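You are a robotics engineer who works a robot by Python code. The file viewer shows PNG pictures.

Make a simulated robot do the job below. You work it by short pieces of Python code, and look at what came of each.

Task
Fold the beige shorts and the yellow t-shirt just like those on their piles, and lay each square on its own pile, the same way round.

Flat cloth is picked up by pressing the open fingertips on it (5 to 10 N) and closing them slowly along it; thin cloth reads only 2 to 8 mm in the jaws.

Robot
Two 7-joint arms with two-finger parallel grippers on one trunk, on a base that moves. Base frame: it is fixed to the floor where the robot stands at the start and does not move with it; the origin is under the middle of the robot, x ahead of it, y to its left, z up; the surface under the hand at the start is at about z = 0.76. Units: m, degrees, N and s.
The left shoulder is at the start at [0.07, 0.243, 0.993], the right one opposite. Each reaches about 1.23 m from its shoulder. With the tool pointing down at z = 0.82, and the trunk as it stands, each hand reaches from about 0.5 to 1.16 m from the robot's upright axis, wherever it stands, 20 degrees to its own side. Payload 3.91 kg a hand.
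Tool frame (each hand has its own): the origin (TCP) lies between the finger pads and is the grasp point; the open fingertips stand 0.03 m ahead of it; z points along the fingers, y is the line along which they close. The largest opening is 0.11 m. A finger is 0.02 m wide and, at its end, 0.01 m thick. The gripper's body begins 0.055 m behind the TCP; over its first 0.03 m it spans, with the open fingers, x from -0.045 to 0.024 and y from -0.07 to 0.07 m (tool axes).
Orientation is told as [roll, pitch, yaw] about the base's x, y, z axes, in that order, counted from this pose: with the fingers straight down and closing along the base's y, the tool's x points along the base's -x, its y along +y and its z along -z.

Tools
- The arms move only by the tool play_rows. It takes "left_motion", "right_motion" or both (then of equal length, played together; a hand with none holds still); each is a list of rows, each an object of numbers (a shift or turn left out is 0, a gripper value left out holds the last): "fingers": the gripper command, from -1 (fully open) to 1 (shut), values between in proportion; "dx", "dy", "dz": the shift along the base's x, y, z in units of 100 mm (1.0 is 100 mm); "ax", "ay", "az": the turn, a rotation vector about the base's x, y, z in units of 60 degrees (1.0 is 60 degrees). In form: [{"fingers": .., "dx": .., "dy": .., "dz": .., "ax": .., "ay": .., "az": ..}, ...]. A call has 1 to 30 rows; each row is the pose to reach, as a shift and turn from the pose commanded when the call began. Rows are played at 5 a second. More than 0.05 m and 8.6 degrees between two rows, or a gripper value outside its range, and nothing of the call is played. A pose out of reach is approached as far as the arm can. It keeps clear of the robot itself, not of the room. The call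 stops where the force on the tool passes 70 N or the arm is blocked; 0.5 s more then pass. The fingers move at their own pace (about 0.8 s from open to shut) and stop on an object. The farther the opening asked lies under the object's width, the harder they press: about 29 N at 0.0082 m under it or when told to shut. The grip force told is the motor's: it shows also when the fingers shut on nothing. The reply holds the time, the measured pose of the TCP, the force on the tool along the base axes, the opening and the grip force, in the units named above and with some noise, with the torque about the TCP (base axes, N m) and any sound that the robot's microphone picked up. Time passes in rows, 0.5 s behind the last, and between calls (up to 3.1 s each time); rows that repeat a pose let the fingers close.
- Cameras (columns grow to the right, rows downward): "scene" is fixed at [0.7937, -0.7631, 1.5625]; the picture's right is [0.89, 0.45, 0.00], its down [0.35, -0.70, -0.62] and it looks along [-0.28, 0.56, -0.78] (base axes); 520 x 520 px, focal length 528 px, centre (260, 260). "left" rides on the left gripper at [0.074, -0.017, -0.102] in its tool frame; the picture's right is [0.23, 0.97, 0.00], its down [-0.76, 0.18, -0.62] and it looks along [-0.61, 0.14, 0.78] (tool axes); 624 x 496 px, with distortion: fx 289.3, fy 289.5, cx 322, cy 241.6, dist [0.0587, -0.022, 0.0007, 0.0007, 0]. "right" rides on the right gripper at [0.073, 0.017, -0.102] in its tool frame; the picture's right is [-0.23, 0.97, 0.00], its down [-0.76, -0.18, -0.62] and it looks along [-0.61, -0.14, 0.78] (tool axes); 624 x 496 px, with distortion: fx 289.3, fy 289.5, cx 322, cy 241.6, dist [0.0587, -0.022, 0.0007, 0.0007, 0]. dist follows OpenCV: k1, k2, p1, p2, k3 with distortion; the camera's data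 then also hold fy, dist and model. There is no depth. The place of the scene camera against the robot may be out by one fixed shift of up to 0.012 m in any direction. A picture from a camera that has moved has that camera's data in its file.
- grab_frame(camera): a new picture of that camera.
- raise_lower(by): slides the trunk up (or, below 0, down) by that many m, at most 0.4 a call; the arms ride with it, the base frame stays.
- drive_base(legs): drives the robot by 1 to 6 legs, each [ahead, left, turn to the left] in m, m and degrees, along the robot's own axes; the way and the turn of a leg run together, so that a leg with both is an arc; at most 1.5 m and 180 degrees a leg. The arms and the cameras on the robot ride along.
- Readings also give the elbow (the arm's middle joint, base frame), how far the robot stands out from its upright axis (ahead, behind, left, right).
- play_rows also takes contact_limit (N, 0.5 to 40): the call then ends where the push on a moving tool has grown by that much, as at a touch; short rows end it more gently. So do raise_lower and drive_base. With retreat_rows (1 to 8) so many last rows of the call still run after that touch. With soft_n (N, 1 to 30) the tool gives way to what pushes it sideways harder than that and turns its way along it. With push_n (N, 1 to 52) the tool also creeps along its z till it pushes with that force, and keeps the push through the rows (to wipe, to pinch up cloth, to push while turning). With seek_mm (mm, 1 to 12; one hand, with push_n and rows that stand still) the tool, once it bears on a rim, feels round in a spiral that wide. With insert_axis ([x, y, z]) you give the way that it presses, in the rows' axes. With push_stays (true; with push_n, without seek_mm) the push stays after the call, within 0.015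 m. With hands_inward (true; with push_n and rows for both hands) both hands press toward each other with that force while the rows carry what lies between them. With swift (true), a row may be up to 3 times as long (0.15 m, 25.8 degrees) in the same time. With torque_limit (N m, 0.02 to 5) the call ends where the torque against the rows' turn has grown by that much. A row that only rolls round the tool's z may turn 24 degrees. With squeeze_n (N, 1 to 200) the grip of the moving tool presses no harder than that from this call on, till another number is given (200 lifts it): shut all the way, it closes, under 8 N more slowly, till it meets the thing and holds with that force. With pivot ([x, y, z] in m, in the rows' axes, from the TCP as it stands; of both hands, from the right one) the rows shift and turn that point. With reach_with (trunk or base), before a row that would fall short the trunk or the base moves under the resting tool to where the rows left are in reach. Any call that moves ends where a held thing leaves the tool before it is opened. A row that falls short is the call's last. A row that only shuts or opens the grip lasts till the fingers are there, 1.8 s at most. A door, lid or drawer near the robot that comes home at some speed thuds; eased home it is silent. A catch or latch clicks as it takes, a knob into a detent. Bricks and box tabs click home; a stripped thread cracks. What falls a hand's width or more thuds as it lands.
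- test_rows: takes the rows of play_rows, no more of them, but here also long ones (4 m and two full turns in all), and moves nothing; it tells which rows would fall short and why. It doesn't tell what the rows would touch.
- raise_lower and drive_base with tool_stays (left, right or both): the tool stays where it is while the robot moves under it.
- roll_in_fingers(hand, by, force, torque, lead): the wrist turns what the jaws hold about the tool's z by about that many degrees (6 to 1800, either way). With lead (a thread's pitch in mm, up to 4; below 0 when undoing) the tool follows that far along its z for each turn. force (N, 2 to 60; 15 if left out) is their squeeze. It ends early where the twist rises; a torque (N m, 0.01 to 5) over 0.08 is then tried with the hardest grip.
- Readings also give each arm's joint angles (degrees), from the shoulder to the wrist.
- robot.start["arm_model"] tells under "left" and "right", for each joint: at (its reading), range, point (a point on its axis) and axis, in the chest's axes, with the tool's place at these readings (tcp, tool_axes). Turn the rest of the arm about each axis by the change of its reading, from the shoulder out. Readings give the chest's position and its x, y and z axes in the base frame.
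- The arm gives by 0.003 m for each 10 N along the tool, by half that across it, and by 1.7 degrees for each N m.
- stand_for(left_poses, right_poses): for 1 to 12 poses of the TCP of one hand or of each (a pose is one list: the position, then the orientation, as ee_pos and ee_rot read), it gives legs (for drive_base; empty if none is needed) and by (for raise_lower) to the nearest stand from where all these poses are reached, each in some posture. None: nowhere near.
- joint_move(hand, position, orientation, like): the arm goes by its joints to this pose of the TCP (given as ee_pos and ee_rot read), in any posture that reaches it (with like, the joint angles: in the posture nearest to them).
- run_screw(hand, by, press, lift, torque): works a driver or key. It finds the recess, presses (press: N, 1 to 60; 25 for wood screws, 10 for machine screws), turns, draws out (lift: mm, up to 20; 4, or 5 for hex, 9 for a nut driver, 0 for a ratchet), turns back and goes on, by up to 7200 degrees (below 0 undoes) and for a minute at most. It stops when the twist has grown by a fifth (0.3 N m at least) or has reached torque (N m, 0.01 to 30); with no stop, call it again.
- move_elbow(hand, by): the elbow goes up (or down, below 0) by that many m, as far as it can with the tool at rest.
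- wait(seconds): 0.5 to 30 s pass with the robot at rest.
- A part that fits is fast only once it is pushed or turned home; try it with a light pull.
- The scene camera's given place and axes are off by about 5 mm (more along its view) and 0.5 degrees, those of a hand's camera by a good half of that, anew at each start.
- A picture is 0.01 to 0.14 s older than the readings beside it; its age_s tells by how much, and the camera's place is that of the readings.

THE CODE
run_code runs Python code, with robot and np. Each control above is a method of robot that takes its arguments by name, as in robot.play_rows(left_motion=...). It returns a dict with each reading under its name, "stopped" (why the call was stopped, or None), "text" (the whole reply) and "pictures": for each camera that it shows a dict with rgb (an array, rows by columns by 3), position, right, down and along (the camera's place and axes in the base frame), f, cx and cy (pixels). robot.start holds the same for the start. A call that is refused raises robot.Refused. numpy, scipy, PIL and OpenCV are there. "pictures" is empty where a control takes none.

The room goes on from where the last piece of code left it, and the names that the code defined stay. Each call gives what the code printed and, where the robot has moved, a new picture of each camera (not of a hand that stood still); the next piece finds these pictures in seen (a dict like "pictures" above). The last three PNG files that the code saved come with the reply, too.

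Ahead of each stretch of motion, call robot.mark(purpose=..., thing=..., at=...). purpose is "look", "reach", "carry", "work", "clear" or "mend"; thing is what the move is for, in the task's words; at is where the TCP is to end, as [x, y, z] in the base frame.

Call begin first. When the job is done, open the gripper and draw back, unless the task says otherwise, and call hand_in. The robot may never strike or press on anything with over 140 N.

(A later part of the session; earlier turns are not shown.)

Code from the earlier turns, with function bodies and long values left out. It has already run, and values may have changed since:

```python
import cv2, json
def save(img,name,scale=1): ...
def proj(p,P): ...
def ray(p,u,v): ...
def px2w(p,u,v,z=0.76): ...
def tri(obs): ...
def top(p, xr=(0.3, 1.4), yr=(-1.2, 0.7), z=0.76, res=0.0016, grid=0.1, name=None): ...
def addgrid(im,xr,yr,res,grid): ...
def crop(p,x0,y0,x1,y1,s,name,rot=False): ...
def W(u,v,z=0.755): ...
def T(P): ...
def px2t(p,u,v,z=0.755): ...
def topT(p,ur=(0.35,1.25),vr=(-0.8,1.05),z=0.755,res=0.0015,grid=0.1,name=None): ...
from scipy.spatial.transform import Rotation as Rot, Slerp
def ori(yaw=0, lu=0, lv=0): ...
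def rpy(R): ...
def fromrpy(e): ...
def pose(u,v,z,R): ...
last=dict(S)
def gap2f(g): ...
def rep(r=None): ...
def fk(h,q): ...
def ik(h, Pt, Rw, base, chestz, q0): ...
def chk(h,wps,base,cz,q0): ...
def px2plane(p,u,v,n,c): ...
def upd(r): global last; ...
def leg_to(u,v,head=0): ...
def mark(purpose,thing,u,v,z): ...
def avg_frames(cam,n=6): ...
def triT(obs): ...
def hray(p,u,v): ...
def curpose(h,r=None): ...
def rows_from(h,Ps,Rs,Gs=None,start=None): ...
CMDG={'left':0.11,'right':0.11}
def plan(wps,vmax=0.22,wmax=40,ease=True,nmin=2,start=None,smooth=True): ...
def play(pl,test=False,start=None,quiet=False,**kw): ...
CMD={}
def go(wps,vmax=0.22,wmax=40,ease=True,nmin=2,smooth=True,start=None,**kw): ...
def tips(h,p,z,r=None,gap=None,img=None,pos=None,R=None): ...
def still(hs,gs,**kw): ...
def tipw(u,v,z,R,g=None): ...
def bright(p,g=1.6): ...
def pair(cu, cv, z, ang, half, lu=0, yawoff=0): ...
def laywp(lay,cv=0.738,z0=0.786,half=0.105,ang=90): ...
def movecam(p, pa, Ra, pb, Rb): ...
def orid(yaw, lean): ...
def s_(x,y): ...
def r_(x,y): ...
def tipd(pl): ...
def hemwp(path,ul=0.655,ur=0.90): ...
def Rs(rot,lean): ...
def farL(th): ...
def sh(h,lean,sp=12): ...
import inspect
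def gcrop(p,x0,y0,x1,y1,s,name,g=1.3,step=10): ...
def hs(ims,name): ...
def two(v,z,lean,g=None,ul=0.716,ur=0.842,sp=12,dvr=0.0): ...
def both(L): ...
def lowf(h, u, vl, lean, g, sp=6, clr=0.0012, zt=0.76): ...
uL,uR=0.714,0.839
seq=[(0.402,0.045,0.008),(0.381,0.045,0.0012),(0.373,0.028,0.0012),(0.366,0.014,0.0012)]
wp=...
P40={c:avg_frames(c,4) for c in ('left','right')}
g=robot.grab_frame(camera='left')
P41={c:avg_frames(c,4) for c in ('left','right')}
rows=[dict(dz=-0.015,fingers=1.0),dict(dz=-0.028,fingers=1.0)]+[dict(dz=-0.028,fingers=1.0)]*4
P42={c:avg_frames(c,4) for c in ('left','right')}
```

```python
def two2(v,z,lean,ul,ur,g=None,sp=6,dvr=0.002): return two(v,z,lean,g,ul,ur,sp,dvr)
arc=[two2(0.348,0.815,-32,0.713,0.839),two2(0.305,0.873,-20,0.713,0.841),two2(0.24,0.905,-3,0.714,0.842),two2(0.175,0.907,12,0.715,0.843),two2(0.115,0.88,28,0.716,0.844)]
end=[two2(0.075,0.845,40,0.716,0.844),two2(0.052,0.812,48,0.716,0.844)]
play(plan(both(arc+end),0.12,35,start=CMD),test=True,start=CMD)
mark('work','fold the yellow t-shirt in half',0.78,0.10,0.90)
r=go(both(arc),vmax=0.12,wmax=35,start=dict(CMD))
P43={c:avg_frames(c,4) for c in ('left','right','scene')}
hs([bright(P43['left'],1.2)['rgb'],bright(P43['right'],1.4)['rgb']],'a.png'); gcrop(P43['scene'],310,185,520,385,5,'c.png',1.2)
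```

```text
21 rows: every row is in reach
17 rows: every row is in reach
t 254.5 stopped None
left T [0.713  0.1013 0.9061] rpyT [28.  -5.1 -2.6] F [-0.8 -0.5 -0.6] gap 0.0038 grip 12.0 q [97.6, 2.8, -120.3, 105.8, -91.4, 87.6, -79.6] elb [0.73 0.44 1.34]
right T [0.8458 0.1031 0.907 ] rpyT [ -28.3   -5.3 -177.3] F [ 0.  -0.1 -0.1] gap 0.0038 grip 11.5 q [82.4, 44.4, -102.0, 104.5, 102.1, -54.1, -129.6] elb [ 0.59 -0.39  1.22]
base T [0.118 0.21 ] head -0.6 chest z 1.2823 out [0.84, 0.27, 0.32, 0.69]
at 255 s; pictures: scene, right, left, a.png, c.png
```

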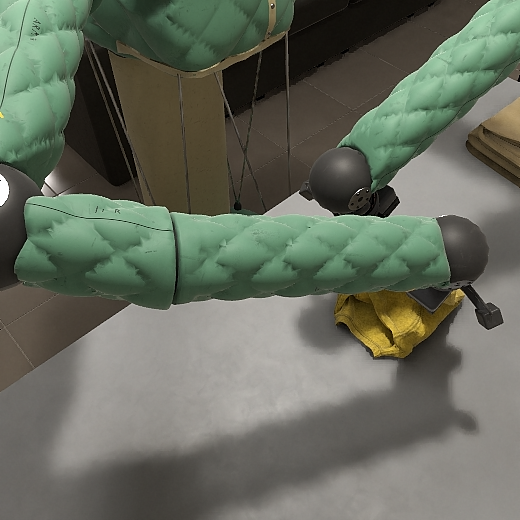

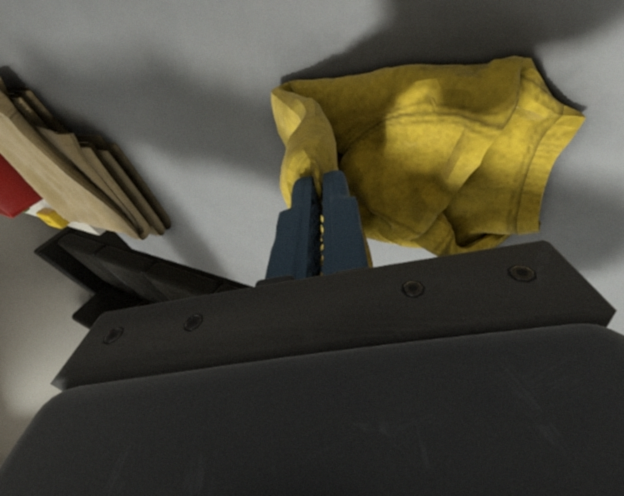

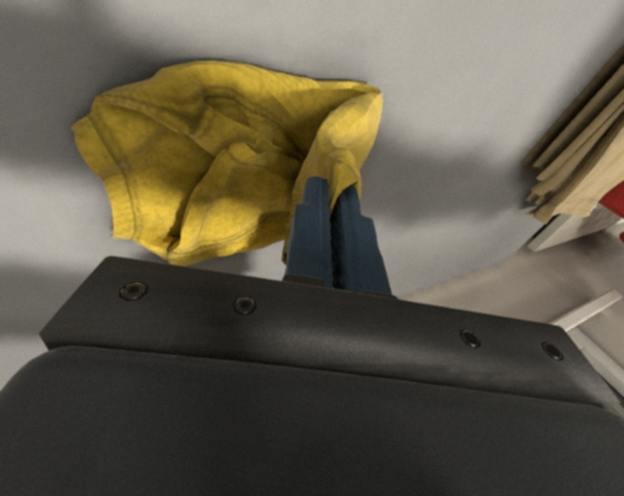

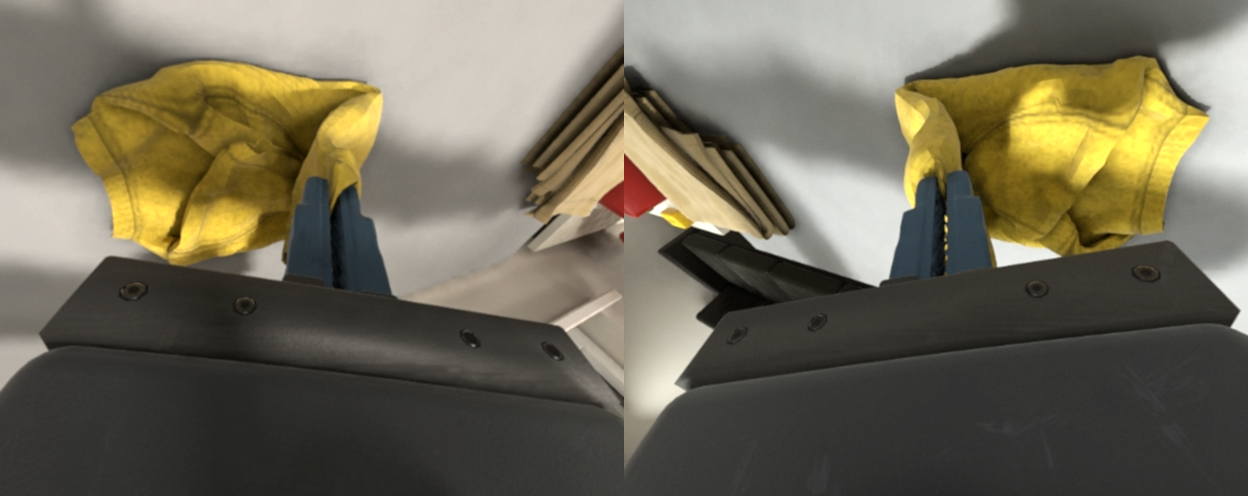

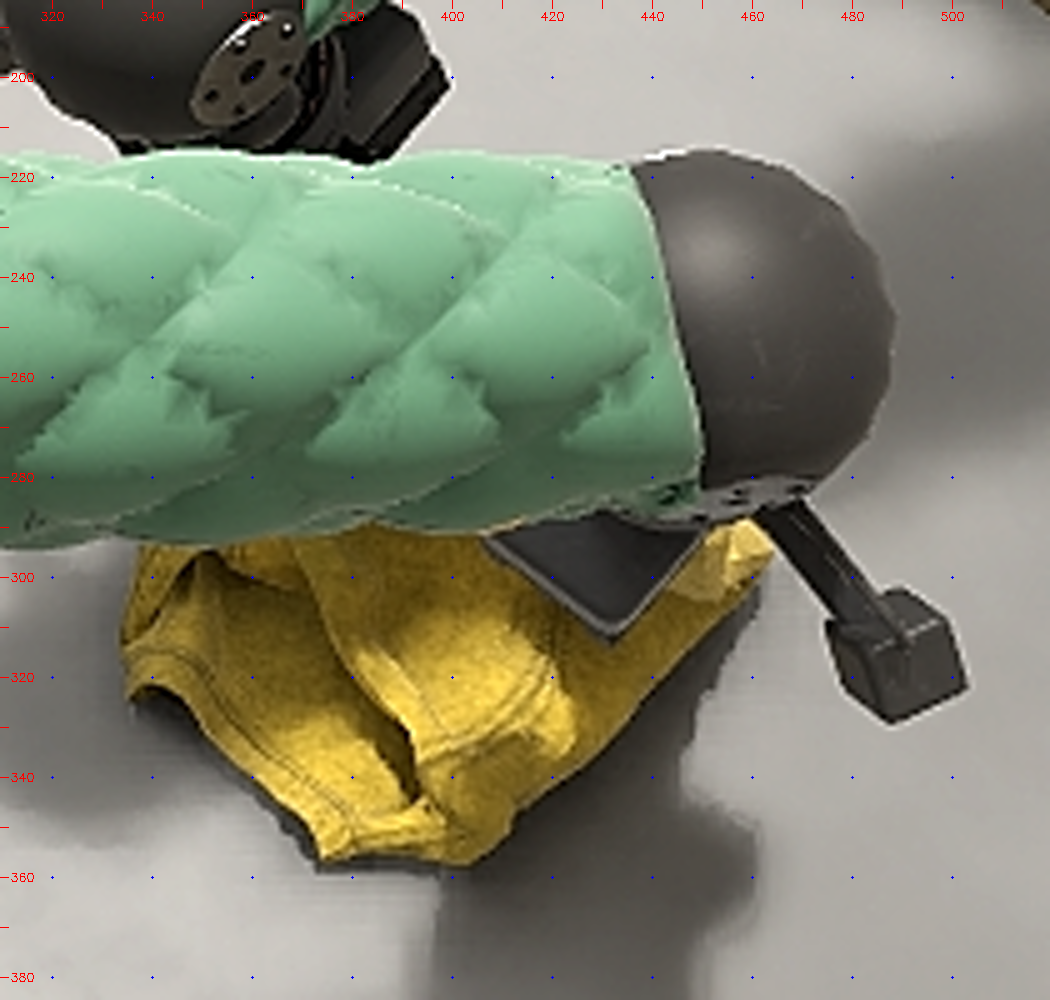

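```python
L,R_,S=P43['left'],P43['right'],P43['scene']
print(triT([(R_,272,93),(S,464,295)]))
for z in (0.77,0.78,0.79): print(z,np.round(px2t(L,382,94,z),3),np.round(px2t(R_,272,93,z),3))
print('collar tips',triT([(L,72,128),(R_,538,233)]),triT([(L,113,238),(R_,586,118)]))
hs([topT(bright(L,1.2),(0.66,0.90),(-0.03,0.25),0.78,0.0004,0.02),topT(bright(R_,1.4),(0.66,0.90),(-0.03,0.25),0.78,0.0004,0.02)],'a.png')
```

```text
(array([0.8648, 0.1957, 0.7955]), [[2.3, -0.6], [0.7, -0.7]])
0.77 [0.703 0.228 0.77 ] [0.856 0.219 0.77 ]
0.78 [0.699 0.219 0.78 ] [0.859 0.211 0.78 ]
0.79 [0.696 0.21  0.79 ] [0.863 0.203 0.79 ]
collar tips (array([0.7367, 0.0056, 0.7713]), [[-1.4, 0.1], [-1.0, -0.2]]) (array([0.8285, 0.0052, 0.7719]), [[-1.4, 0.3], [-2.2, -0.1]])
at 255 s; pictures: a.png
```

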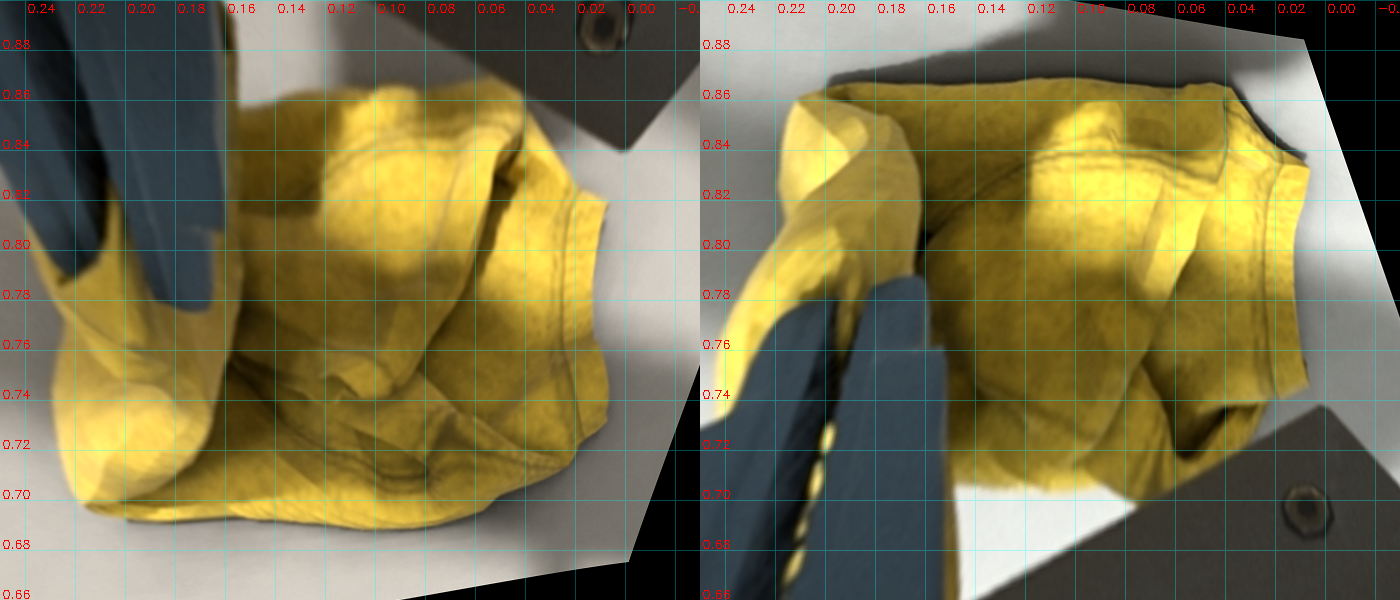

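```python
end=[two2(0.078,0.848,39,0.716,0.844),two2(0.054,0.811,48,0.716,0.844)]
mark('work','fold the yellow t-shirt in half',0.78,0.032,0.83)
r=go(both(end),vmax=0.09,wmax=28,start=dict(CMD))
P44={c:avg_frames(c,4) for c in ('left','right','scene')}
hs([bright(P44['left'],1.2)['rgb'],bright(P44['right'],1.4)['rgb']],'a.png'); gcrop(P44['scene'],310,185,520,385,5,'c.png',1.2)
```

```text
8 rows: every row is in reach
t 256.6 stopped None
left T [0.7127 0.0316 0.8306] rpyT [48.3 -3.8 -4.7] F [-0.8 -0.3 -0.3] gap 0.0035 grip 12.0 q [90.5, -13.4, -127.4, 86.7, -86.4, 100.8, -83.7] elb [0.71 0.29 1.27]
right T [0.8461 0.034  0.8315] rpyT [ -48.5   -4.3 -175.7] F [0.  0.2 0.5] gap 0.0038 grip 11.9 q [65.9, 51.4, -91.8, 97.5, 121.2, -47.5, -160.3] elb [ 0.52 -0.43  1.13]
base T [0.118 0.21 ] head -0.6 chest z 1.2829 out [0.84, 0.27, 0.32, 0.73]
at 257 s; pictures: scene, right, left, a.png, c.png
```

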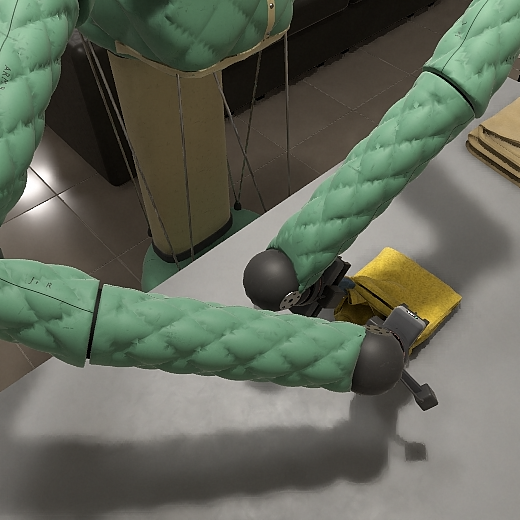

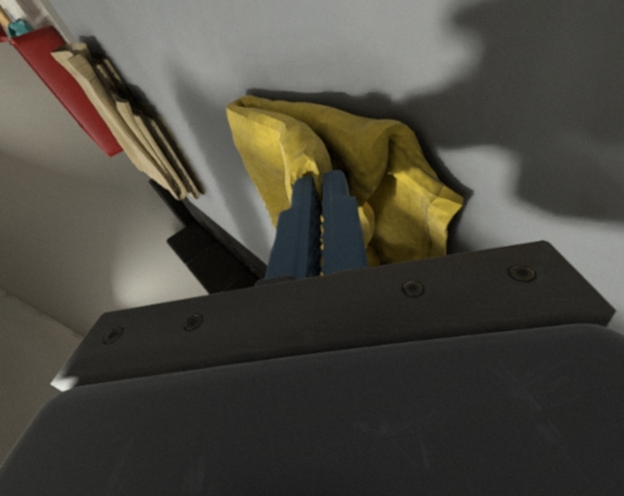

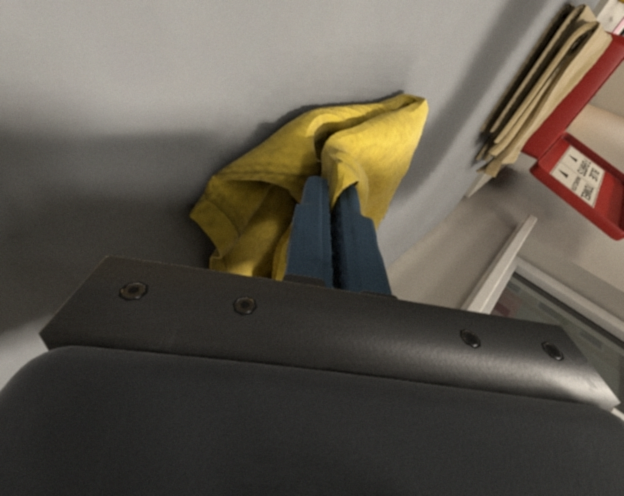

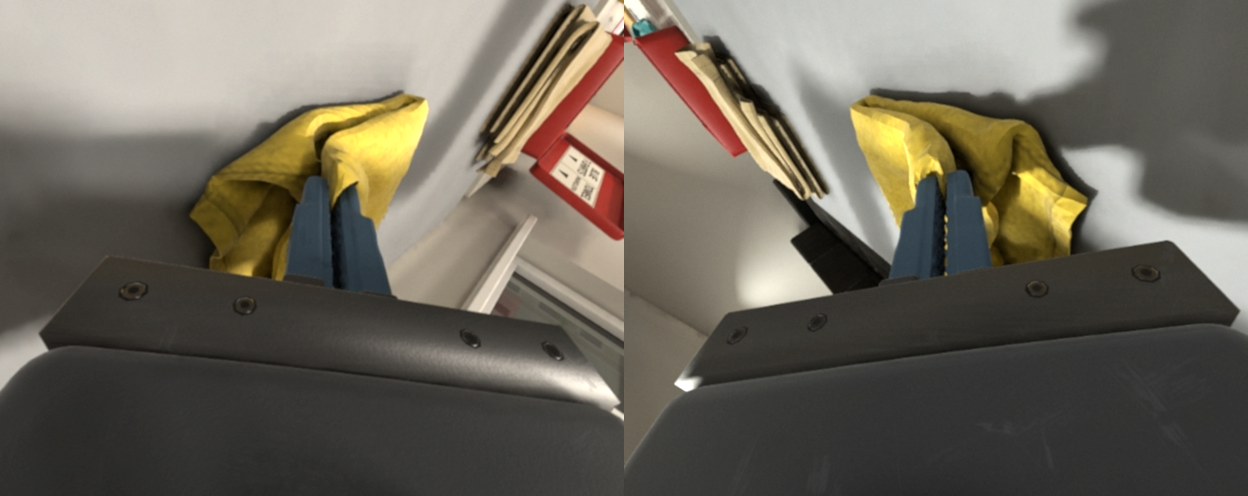

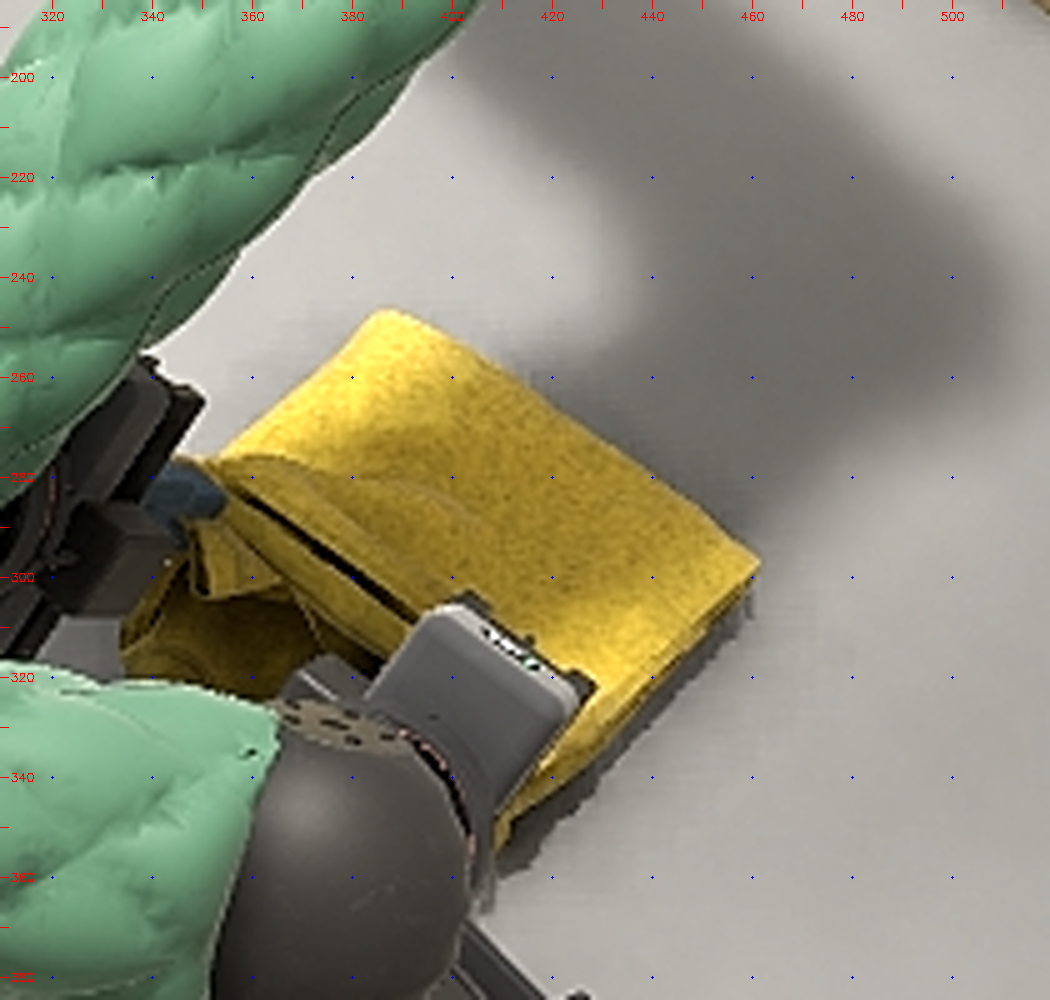

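```python
L,R_,S=P44['left'],P44['right'],P44['scene']
print(triT([(R_,227,108),(S,462,297)]),triT([(L,428,100),(S,386,247)]))
for z in (0.77,0.78,0.79): print(z,np.round(px2t(L,428,100,z),3),np.round(px2t(R_,227,108,z),3),np.round(px2t(S,386,247,z),3),np.round(px2t(S,462,297,z),3),np.round(px2t(S,424,268,z),3))
for z in (0.765,0.77): print('collar',np.round(px2t(L,190,215,z),3),np.round(px2t(R_,463,204,z),3))
gcrop(L,180,80,440,290,4,'a.png',1.2); gcrop(R_,210,80,470,290,4,'b.png',1.5)
```

```text
(array([0.8612, 0.1958, 0.7841]), [[-1.3, -2.1], [-0.9, -0.3]]) (array([0.6938, 0.1904, 0.7869]), [[-5.7, 2.8], [-0.4, -2.2]])
0.77 [0.704 0.243 0.77 ] [0.849 0.23  0.77 ] [0.691 0.2   0.77 ] [0.86  0.208 0.77 ] [0.773 0.212 0.77 ]
0.78 [0.697 0.217 0.78 ] [0.857 0.205 0.78 ] [0.695 0.192 0.78 ] [0.862 0.2   0.78 ] [0.776 0.204 0.78 ]
0.79 [0.69  0.191 0.79 ] [0.864 0.18  0.79 ] [0.699 0.184 0.79 ] [0.864 0.192 0.79 ] [0.779 0.196 0.79 ]
collar [0.741 0.007 0.765] [0.825 0.006 0.765]
collar [0.737 0.005 0.77 ] [0.829 0.003 0.77 ]
at 257 s; pictures: a.png, b.png
```

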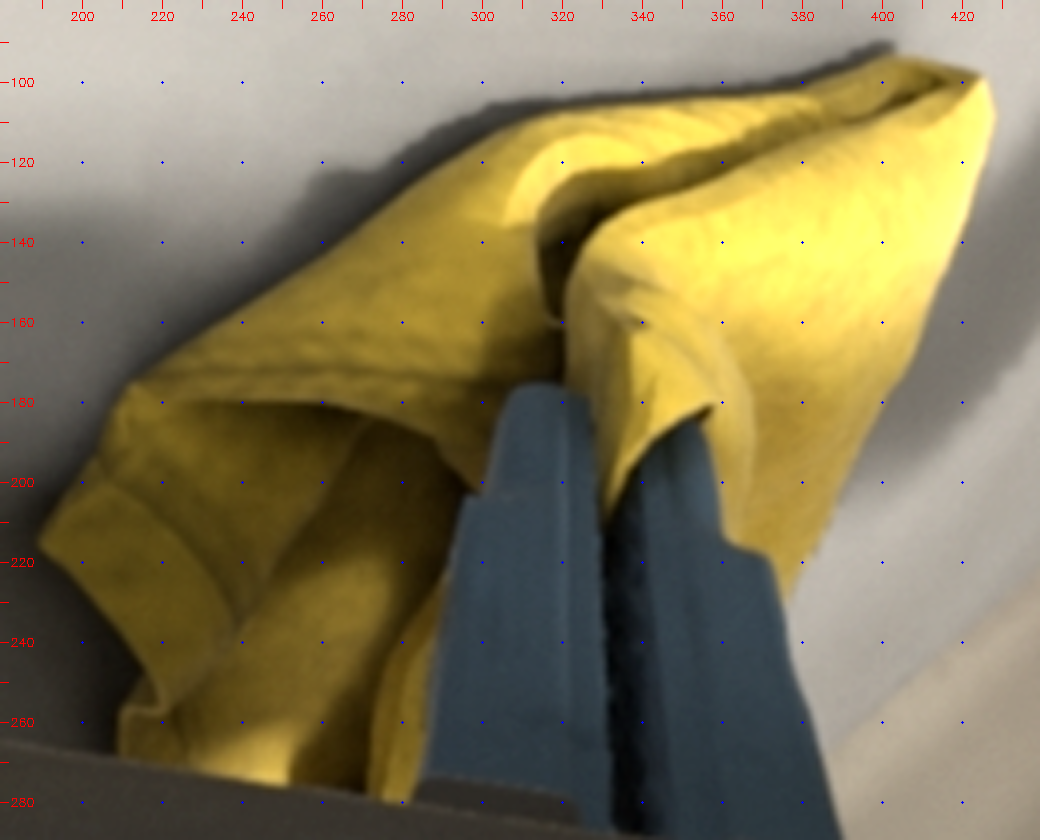

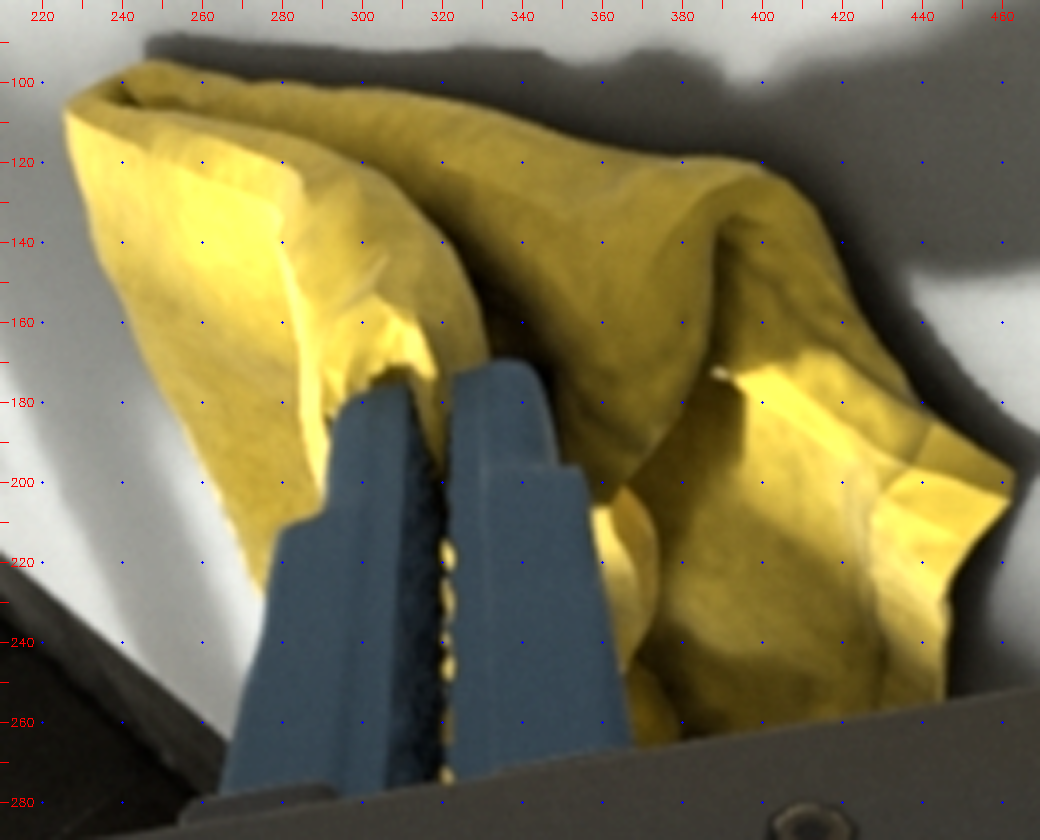

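```python
mark('work','fold the yellow t-shirt in half',0.78,0.014,0.825)
r=go(both([two2(0.036,0.805,48,0.716,0.844)]),vmax=0.035,wmax=28,start=dict(CMD),quiet=True)
Pq={c:r['pictures'][c] for c in r['pictures']}
mark('clear','yellow t-shirt',0.78,-0.02,0.87)
r=still(['left','right'],[0.018,0.018,0.018]); rep()
P45={c:avg_frames(c,4) for c in ('left','right','scene')}
hs([bright(Pq['left'],1.2)['rgb'][:300],bright(Pq['right'],1.4)['rgb'][:300]],'a.png');hs([bright(P45['left'],1.2)['rgb'][:300],bright(P45['right'],1.4)['rgb'][:300]],'b.png'); gcrop(P45['scene'],310,185,520,385,5,'c.png',1.2)
```

```text
3 rows: every row is in reach
t 258.8 stopped None
left T [0.7129 0.0133 0.825 ] rpyT [48.3 -3.7 -4.2] F [-0.8 -0.7 -0.5] gap 0.0175 grip 0.1 q [89.6, -15.0, -127.1, 84.0, -86.0, 101.4, -84.2] elb [0.7  0.28 1.26]
right T [0.8461 0.0157 0.8257] rpyT [ -48.5   -4.4 -175.7] F [0.5 0.5 0.5] gap 0.0178 grip 0.0 q [65.7, 52.5, -91.9, 96.8, 122.5, -48.2, -162.5] elb [ 0.51 -0.44  1.13]
base T [0.118 0.21 ] head -0.6 chest z 1.2816 out [0.84, 0.27, 0.32, 0.74]
Traceback (most recent call last):
  File "code118", line 7, in <module>
    hs([bright(Pq['left'],1.2)['rgb'][:300],bright(Pq['right'],1.4)['rgb'][:300]],'a.png');hs([bright(P45['left'],1.2)['rgb'][:300],bright(P45['right'],1.4)['rgb'][:300]],'b.png'); gcrop(P45['scene'],310,185,520,385,5,'c.png',1.2)
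               ~~^^^^^^^^
KeyError: 'left'
at 261 s; pictures: scene, right, left
```

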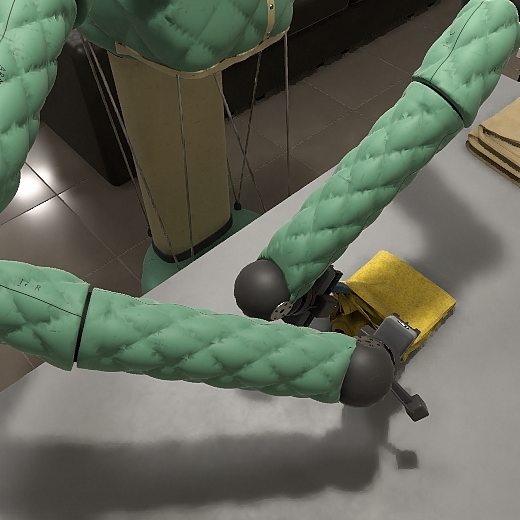

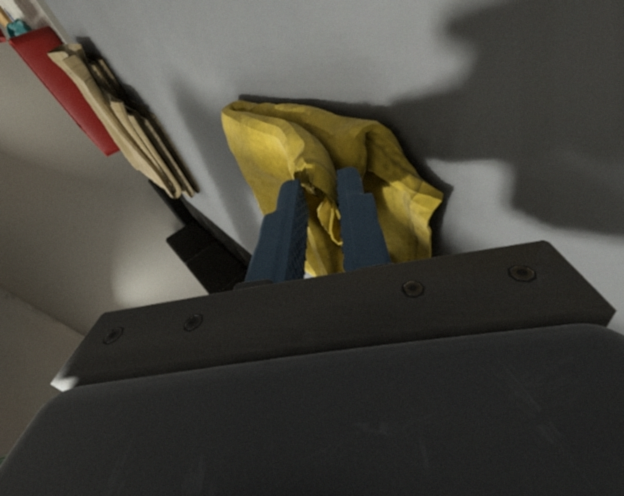

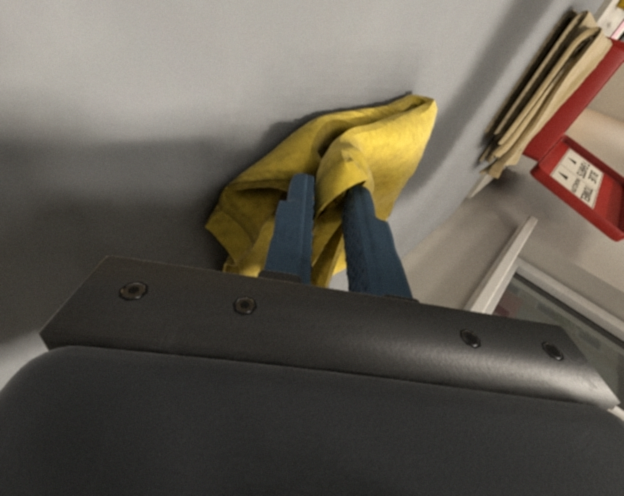

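```python
wl=[tipw(0.713,0.006,0.832,sh('left',48,6)),tipw(0.70,0.01,0.88,sh('left',36,6)),tipw(0.655,0.16,0.935,sh('left',10,4)),tipw(0.615,0.31,0.955,sh('left',-5,2)),tipw(0.60,0.36,0.96,sh('left',-10,0))]
wr=[tipw(0.847,0.008,0.832,sh('right',48,6)),tipw(0.838,0.015,0.878,sh('right',34,6),0.018),tipw(0.803,0.135,0.895,sh('right',-5,3),0.04),tipw(0.782,0.215,0.855,sh('right',-34,0),0.058),tipw(0.778,0.228,0.815,sh('right',-50,0),0.06)]
mark('reach','fold edge of the yellow t-shirt',0.778,0.25,0.835)
r=go({'left':wl,'right':wr},vmax=0.16,wmax=38,start=dict(CMD))
P46={c:avg_frames(c,6) for c in ('left','right','scene')}
hs([bright(P46['left'],1.2)['rgb'],bright(P46['right'],1.4)['rgb']],'a.png'); gcrop(P46['scene'],310,185,520,385,5,'c.png',1.2)
```

```text
19 rows: every row is in reach
t 266.0 stopped None
left T [0.5998 0.3646 0.989 ] rpyT [-9.7  0.2 -0. ] F [-0.1 -0.  -0.3] gap 0.0175 grip 0.0 q [100.9, 54.0, -117.4, 141.6, -100.8, 64.0, -92.2] elb [0.54 0.87 1.33]
right T [0.7774 0.251  0.8345] rpyT [4.980e+01 1.000e-01 1.799e+02] F [ 0.2 -0.3  0.4] gap 0.0609 grip 0.1 q [88.4, 1.4, -124.2, 90.3, 87.4, -105.4, -89.8] elb [ 0.73 -0.02  1.25]
base T [0.118 0.21 ] head -0.6 chest z 1.2814 out [0.76, 0.27, 0.76, 0.32]
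at 266 s; pictures: scene, right, left, a.png, c.png
```

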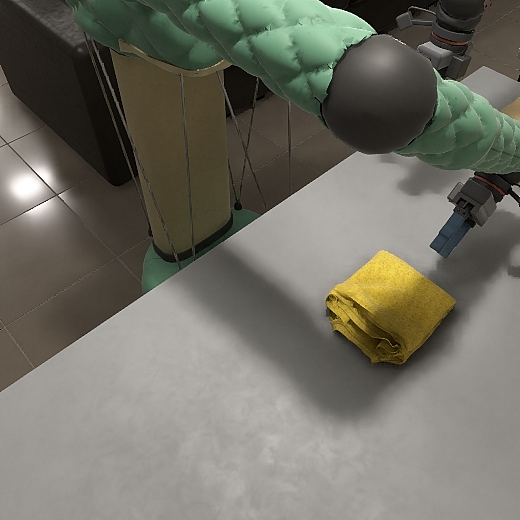

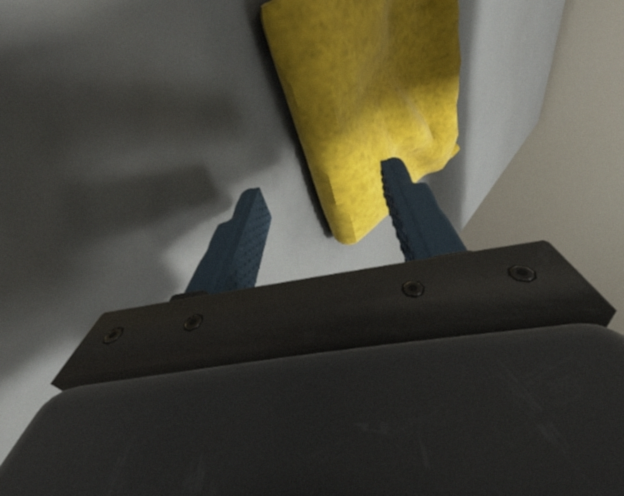

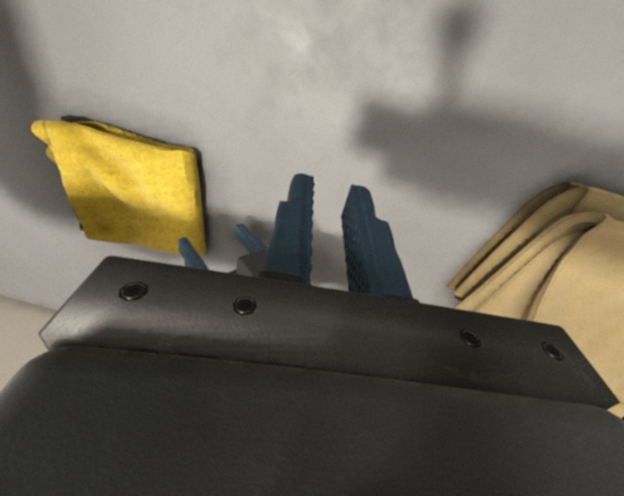

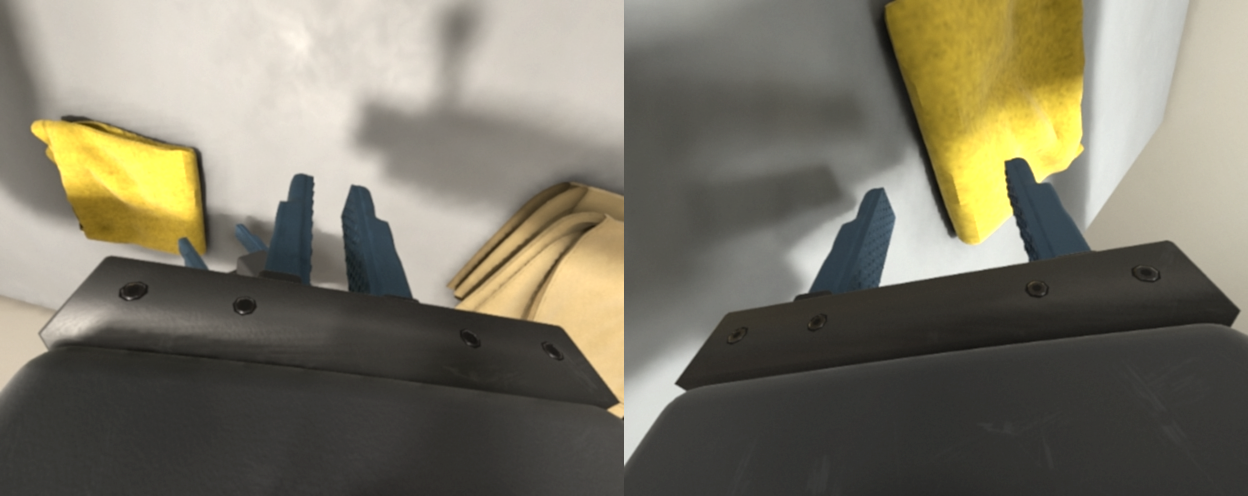

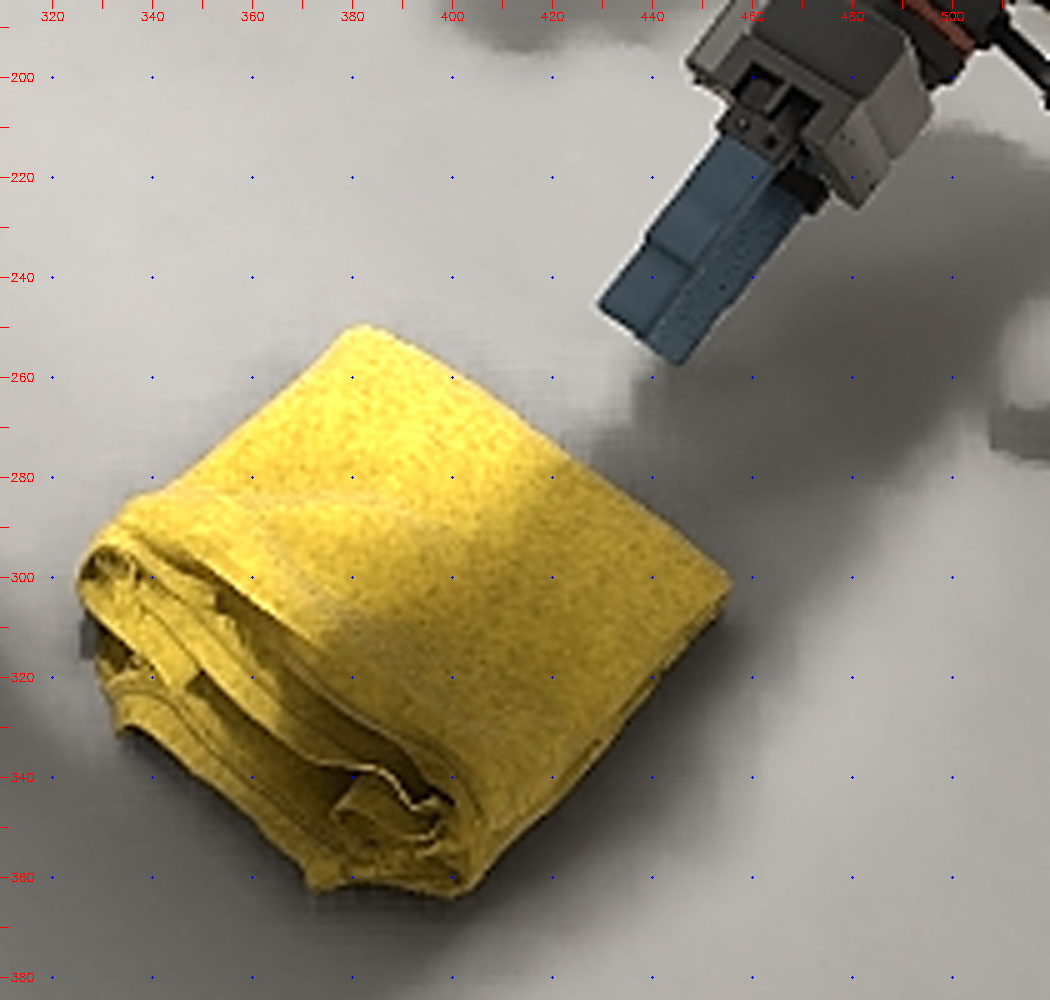

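```python
L,R_,S=P46['left'],P46['right'],P46['scene']
gcrop(L,20,100,280,280,4,'a.png',1.1); gcrop(R_,240,0,480,260,4,'b.png',1.5)
print('near fold corner',triT([(L,195,150),(R_,349,243)]),triT([(L,195,150),(S,381,250)]))
print('far fold corner',triT([(L,206,253),(R_,263,8)]),triT([(L,206,253),(S,456,302)]))
print('near hem corner',triT([(L,32,127),(S,326,299)]))
print('far hem corner',triT([(L,86,238),(S,398,353)]))
for z in (0.765,0.77): print('collar',np.round(px2t(S,333,331,z),3),np.round(px2t(S,373,363,z),3),np.round(px2t(S,400,364,z+0.008),3))
for xy in [(262,15),(280,75),(300,140),(320,205),(333,236)]: print('R edge',xy,[np.round(px2t(R_,*xy,z)[:2],3).tolist() for z in (0.765,0.77,0.775,0.78)])
for xy in [(196,152),(200,180),(204,210),(206,245)]: print('L edge',xy,[np.round(px2t(L,*xy,z)[:2],3).tolist() for z in (0.765,0.77,0.775,0.78)])
for xy in [(390,252),(405,262),(420,274),(435,285),(450,296)]: print('S edge',xy,[np.round(px2t(S,*xy,z)[:2],3).tolist() for z in (0.78,0.785,0.79,0.795)])
print([np.round(T(np.array(P46[c]['position'])),3) for c in ('left','right')])
```

```text
near fold corner (array([0.6933, 0.1843, 0.7756]), [[-5.6, 0.9], [-6.4, 3.7]]) (array([0.6909, 0.1876, 0.7707]), [[-0.9, -1.6], [1.0, 0.1]])
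far fold corner (array([0.8559, 0.1992, 0.7743]), [[-1.3, 0.5], [-3.4, 2.5]]) (array([0.8598, 0.1959, 0.7661]), [[-0.7, -1.5], [1.5, -0.2]])
near hem corner (array([0.7083, 0.0086, 0.7972]), [[-2.2, -2.5], [1.6, 0.5]])
far hem corner (array([0.8637, 0.0236, 0.7939]), [[-4.0, -5.5], [5.8, 0.2]])
collar [ 0.747 -0.015  0.765] [ 0.834 -0.012  0.765] [0.868 0.015 0.773]
collar [ 0.749 -0.018  0.77 ] [ 0.836 -0.014  0.77 ] [0.869 0.012 0.778]
R edge (262, 15) [[0.854, 0.191], [0.854, 0.195], [0.854, 0.199], [0.854, 0.203]]
R edge (280, 75) [[0.827, 0.19], [0.828, 0.194], [0.828, 0.199], [0.829, 0.203]]
R edge (300, 140) [[0.788, 0.189], [0.79, 0.193], [0.792, 0.197], [0.794, 0.202]]
R edge (320, 205) [[0.735, 0.187], [0.739, 0.191], [0.743, 0.196], [0.747, 0.2]]
R edge (333, 236) [[0.7, 0.182], [0.705, 0.187], [0.71, 0.191], [0.715, 0.196]]
L edge (196, 152) [[0.698, 0.187], [0.695, 0.189], [0.693, 0.192], [0.69, 0.195]]
L edge (200, 180) [[0.735, 0.19], [0.732, 0.193], [0.729, 0.196], [0.726, 0.198]]
L edge (204, 210) [[0.782, 0.195], [0.778, 0.197], [0.774, 0.2], [0.77, 0.203]]
L edge (206, 245) [[0.847, 0.197], [0.842, 0.199], [0.837, 0.202], [0.832, 0.204]]
S edge (390, 252) [[0.708, 0.188], [0.71, 0.184], [0.712, 0.18], [0.714, 0.176]]
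S edge (405, 262) [[0.743, 0.189], [0.745, 0.185], [0.746, 0.181], [0.748, 0.177]]
S edge (420, 274) [[0.779, 0.187], [0.781, 0.183], [0.782, 0.179], [0.784, 0.175]]
S edge (435, 285) [[0.813, 0.186], [0.814, 0.182], [0.816, 0.178], [0.817, 0.174]]
S edge (450, 296) [[0.846, 0.186], [0.847, 0.182], [0.848, 0.178], [0.849, 0.174]]
[array([0.527, 0.365, 1.094]), array([0.851, 0.318, 0.914])]
at 266 s; pictures: a.png, b.png
```

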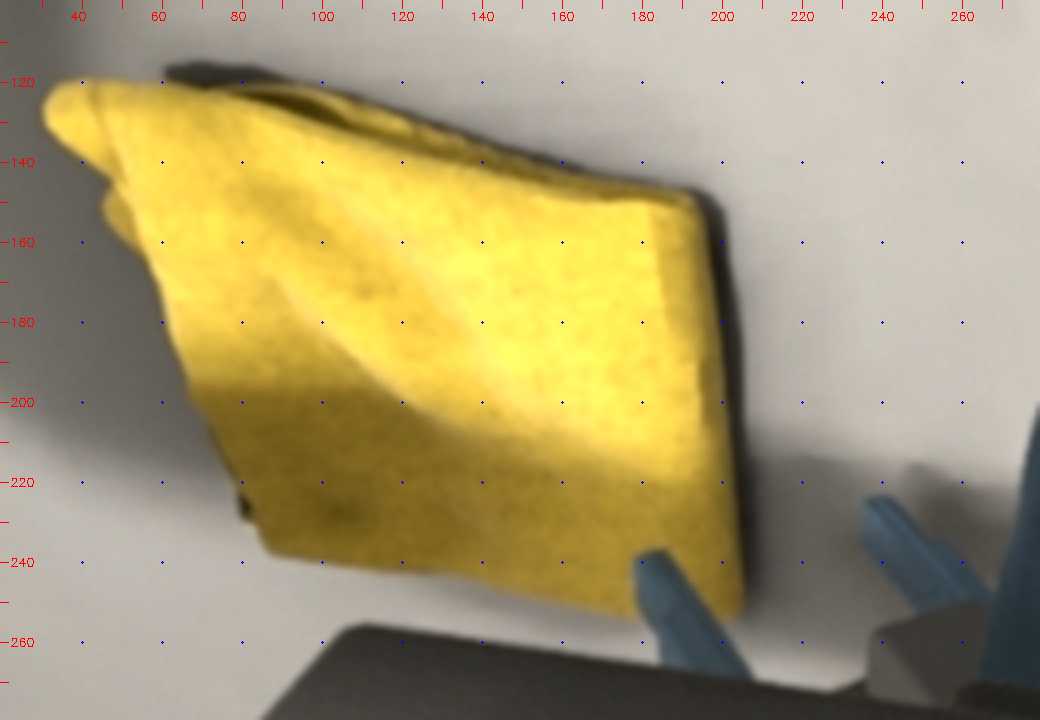

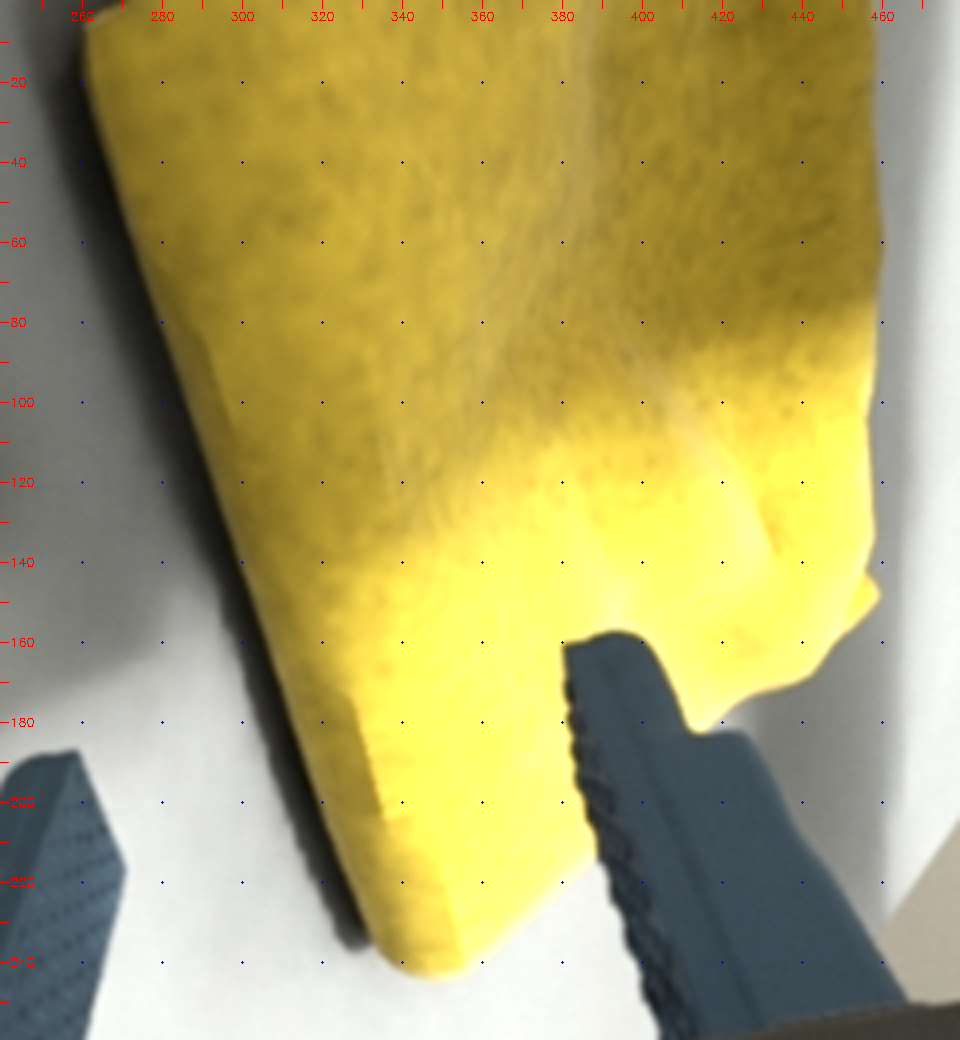

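```python
def Rr(rot,lean): return Rot.from_euler('z',rot,degrees=True)*sh('right',lean,0)
ax=np.array([np.cos(np.radians(-9.3)),np.sin(np.radians(-9.3))]); F0=np.array([0.878,-0.492])
def onp(s,z,lean,g=None,t=0.0,rot=-99.3):
    p=F0+ax*s+np.array([-ax[1],ax[0]])*t; return tipw(p[0],p[1],z,Rr(rot,lean),g)
def lowR(vl,lean,g,clr,u=0.775,rot=3.7):
    th=np.radians(abs(lean)); zi=0.760+clr+0.01*np.sin(th)
    d=-np.cos(th)*g/2+(vl-0.193)
    return tipw(u-np.sin(np.radians(rot))*d,0.193+np.cos(np.radians(rot))*d,zi+np.sin(th)*g/2,Rr(rot,lean),g)
grab=[lowR(0.207,-43,0.04,0.006),lowR(0.194,-42,0.036,0.0008)]
carry=[tipw(0.777,0.16,0.835,Rr(3.7,-38)),tipw(0.78,0.10,0.915,Rr(3.7,-22)),tipw(0.787,0.02,0.975,Rr(0,-6)),tipw(0.85,-0.13,1.02,Rr(-25,5)),tipw(0.95,-0.33,1.04,Rr(-65,15)),onp(0.17,1.035,22)]
lay=[onp(0.15,0.97,28),onp(0.09,0.915,38),onp(0.035,0.86,48),onp(0.005,0.815,55)]
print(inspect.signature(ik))
q0=last['right_joints'] if 'right_joints' in last else None
print([k for k in last if k.startswith('right')], [k for k in last if 'base' in k or 'chest' in k])
pl=plan({'right':grab+carry+lay},0.2,40); play(pl,test=True)
```

```text
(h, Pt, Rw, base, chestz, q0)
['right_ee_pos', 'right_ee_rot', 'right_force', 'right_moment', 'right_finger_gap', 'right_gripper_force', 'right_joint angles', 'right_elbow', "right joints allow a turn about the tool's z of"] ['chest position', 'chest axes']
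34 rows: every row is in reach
at 266 s; pictures: scene
```

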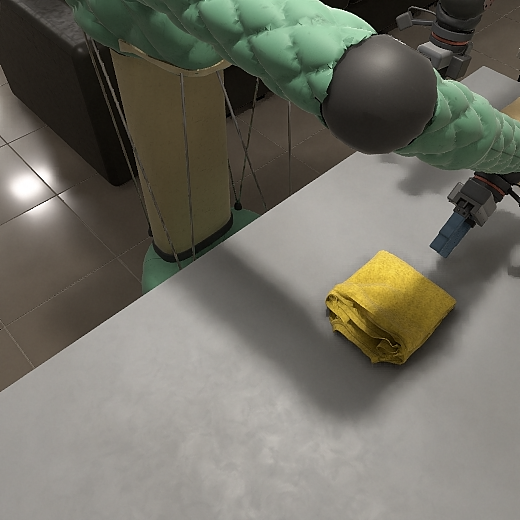

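```python
chk('right',[(w[0],w[1]) for w in grab+carry+lay],(0.118,0.21,-0.6),1.28,last['right_joint angles'])
mark('reach','fold edge of the yellow t-shirt',0.775,0.205,0.795)
r=go({'right':grab},vmax=0.05,wmax=20,start={'right':CMD['right']},quiet=True)
rep()
P47={c:avg_frames(c,3) for c in ('left','right')}
hs([cv2.resize(bright(P47['left'],1.1)['rgb'][120:290,120:290],None,fx=5,fy=5,interpolation=cv2.INTER_CUBIC),cv2.resize(bright(P47['right'],1.4)['rgb'][110:280,240:410],None,fx=5,fy=5,interpolation=cv2.INTER_CUBIC)],'a.png')
```

```text
right [0.77 0.21 0.81] [  87    6 -125   94   82  -98  -93] err 0.0 0.0 [ 0.73 -0.06  1.24]
   right [0.77 0.2  0.8 ] [  87    7 -126   95   81  -96  -93] err 0.0 0.0 [ 0.73 -0.08  1.24]
   right [0.78 0.18 0.86] [  91   13 -123  101   82  -95  -94] err 0.0 0.0 [ 0.72 -0.12  1.28]
   right [0.78 0.11 0.94] [  97   28 -117  112   83  -87 -100] err 0.0 0.0 [ 0.68 -0.26  1.33]
   right [0.79 0.02 1.  ] [ 100   45 -112  117   87  -79 -110] err 0.0 0.0 [ 0.59 -0.39  1.34]
   right [ 0.85 -0.13  1.05] [ 101   60 -109  109   94  -74 -108] err 0.0 0.0 [ 0.48 -0.48  1.33]
   right [ 0.94 -0.33  1.07] [ 101   66 -108   91   95  -67  -92] err 0.0 0.0 [ 0.43 -0.52  1.32]
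   right [ 1.03 -0.52  1.06] [  98   62 -108   66   93  -60  -76] err 0.0 0.0 [ 0.47 -0.49  1.31]
   right [ 1.01 -0.51  1.  ] [  94   66 -110   73   87  -48  -70] err 0.0 0.0 [ 0.44 -0.51  1.29]
   right [ 0.95 -0.5   0.94] [  89   74 -111   86   69  -35  -54] err 0.0 0.0 [ 0.37 -0.54  1.27]
   right [ 0.89 -0.49  0.88] [  77   79 -105   94   37  -25  -27] err 0.0 0.0 [ 0.32 -0.56  1.24]
   right [ 0.86 -0.49  0.83] [ 62  80 -97  95   4 -23   3] err 0.0 0.0 [ 0.3  -0.56  1.22]
8 rows: every row is in reach
t 268.6 stopped None
left T [0.6    0.3649 0.9897] rpyT [-9.8  0.2 -0. ] F [ 0.2  0.4 -0.3] gap 0.0175 grip 0.0 q [100.8, 54.2, -117.4, 141.5, -100.8, 63.9, -92.4] elb [0.53 0.87 1.33]
right T [0.7733 0.2011 0.8022] rpyT [  41.9    0.  -176.5] F [ 0.  -0.4  0.2] gap 0.036 grip 0.2 q [87.9, 8.0, -125.4, 96.4, 80.8, -96.6, -91.7] elb [ 0.73 -0.08  1.24]
base T [0.118 0.21 ] head -0.6 chest z 1.2824 out [0.75, 0.27, 0.76, 0.37]
at 269 s; pictures: scene, right, a.png
```

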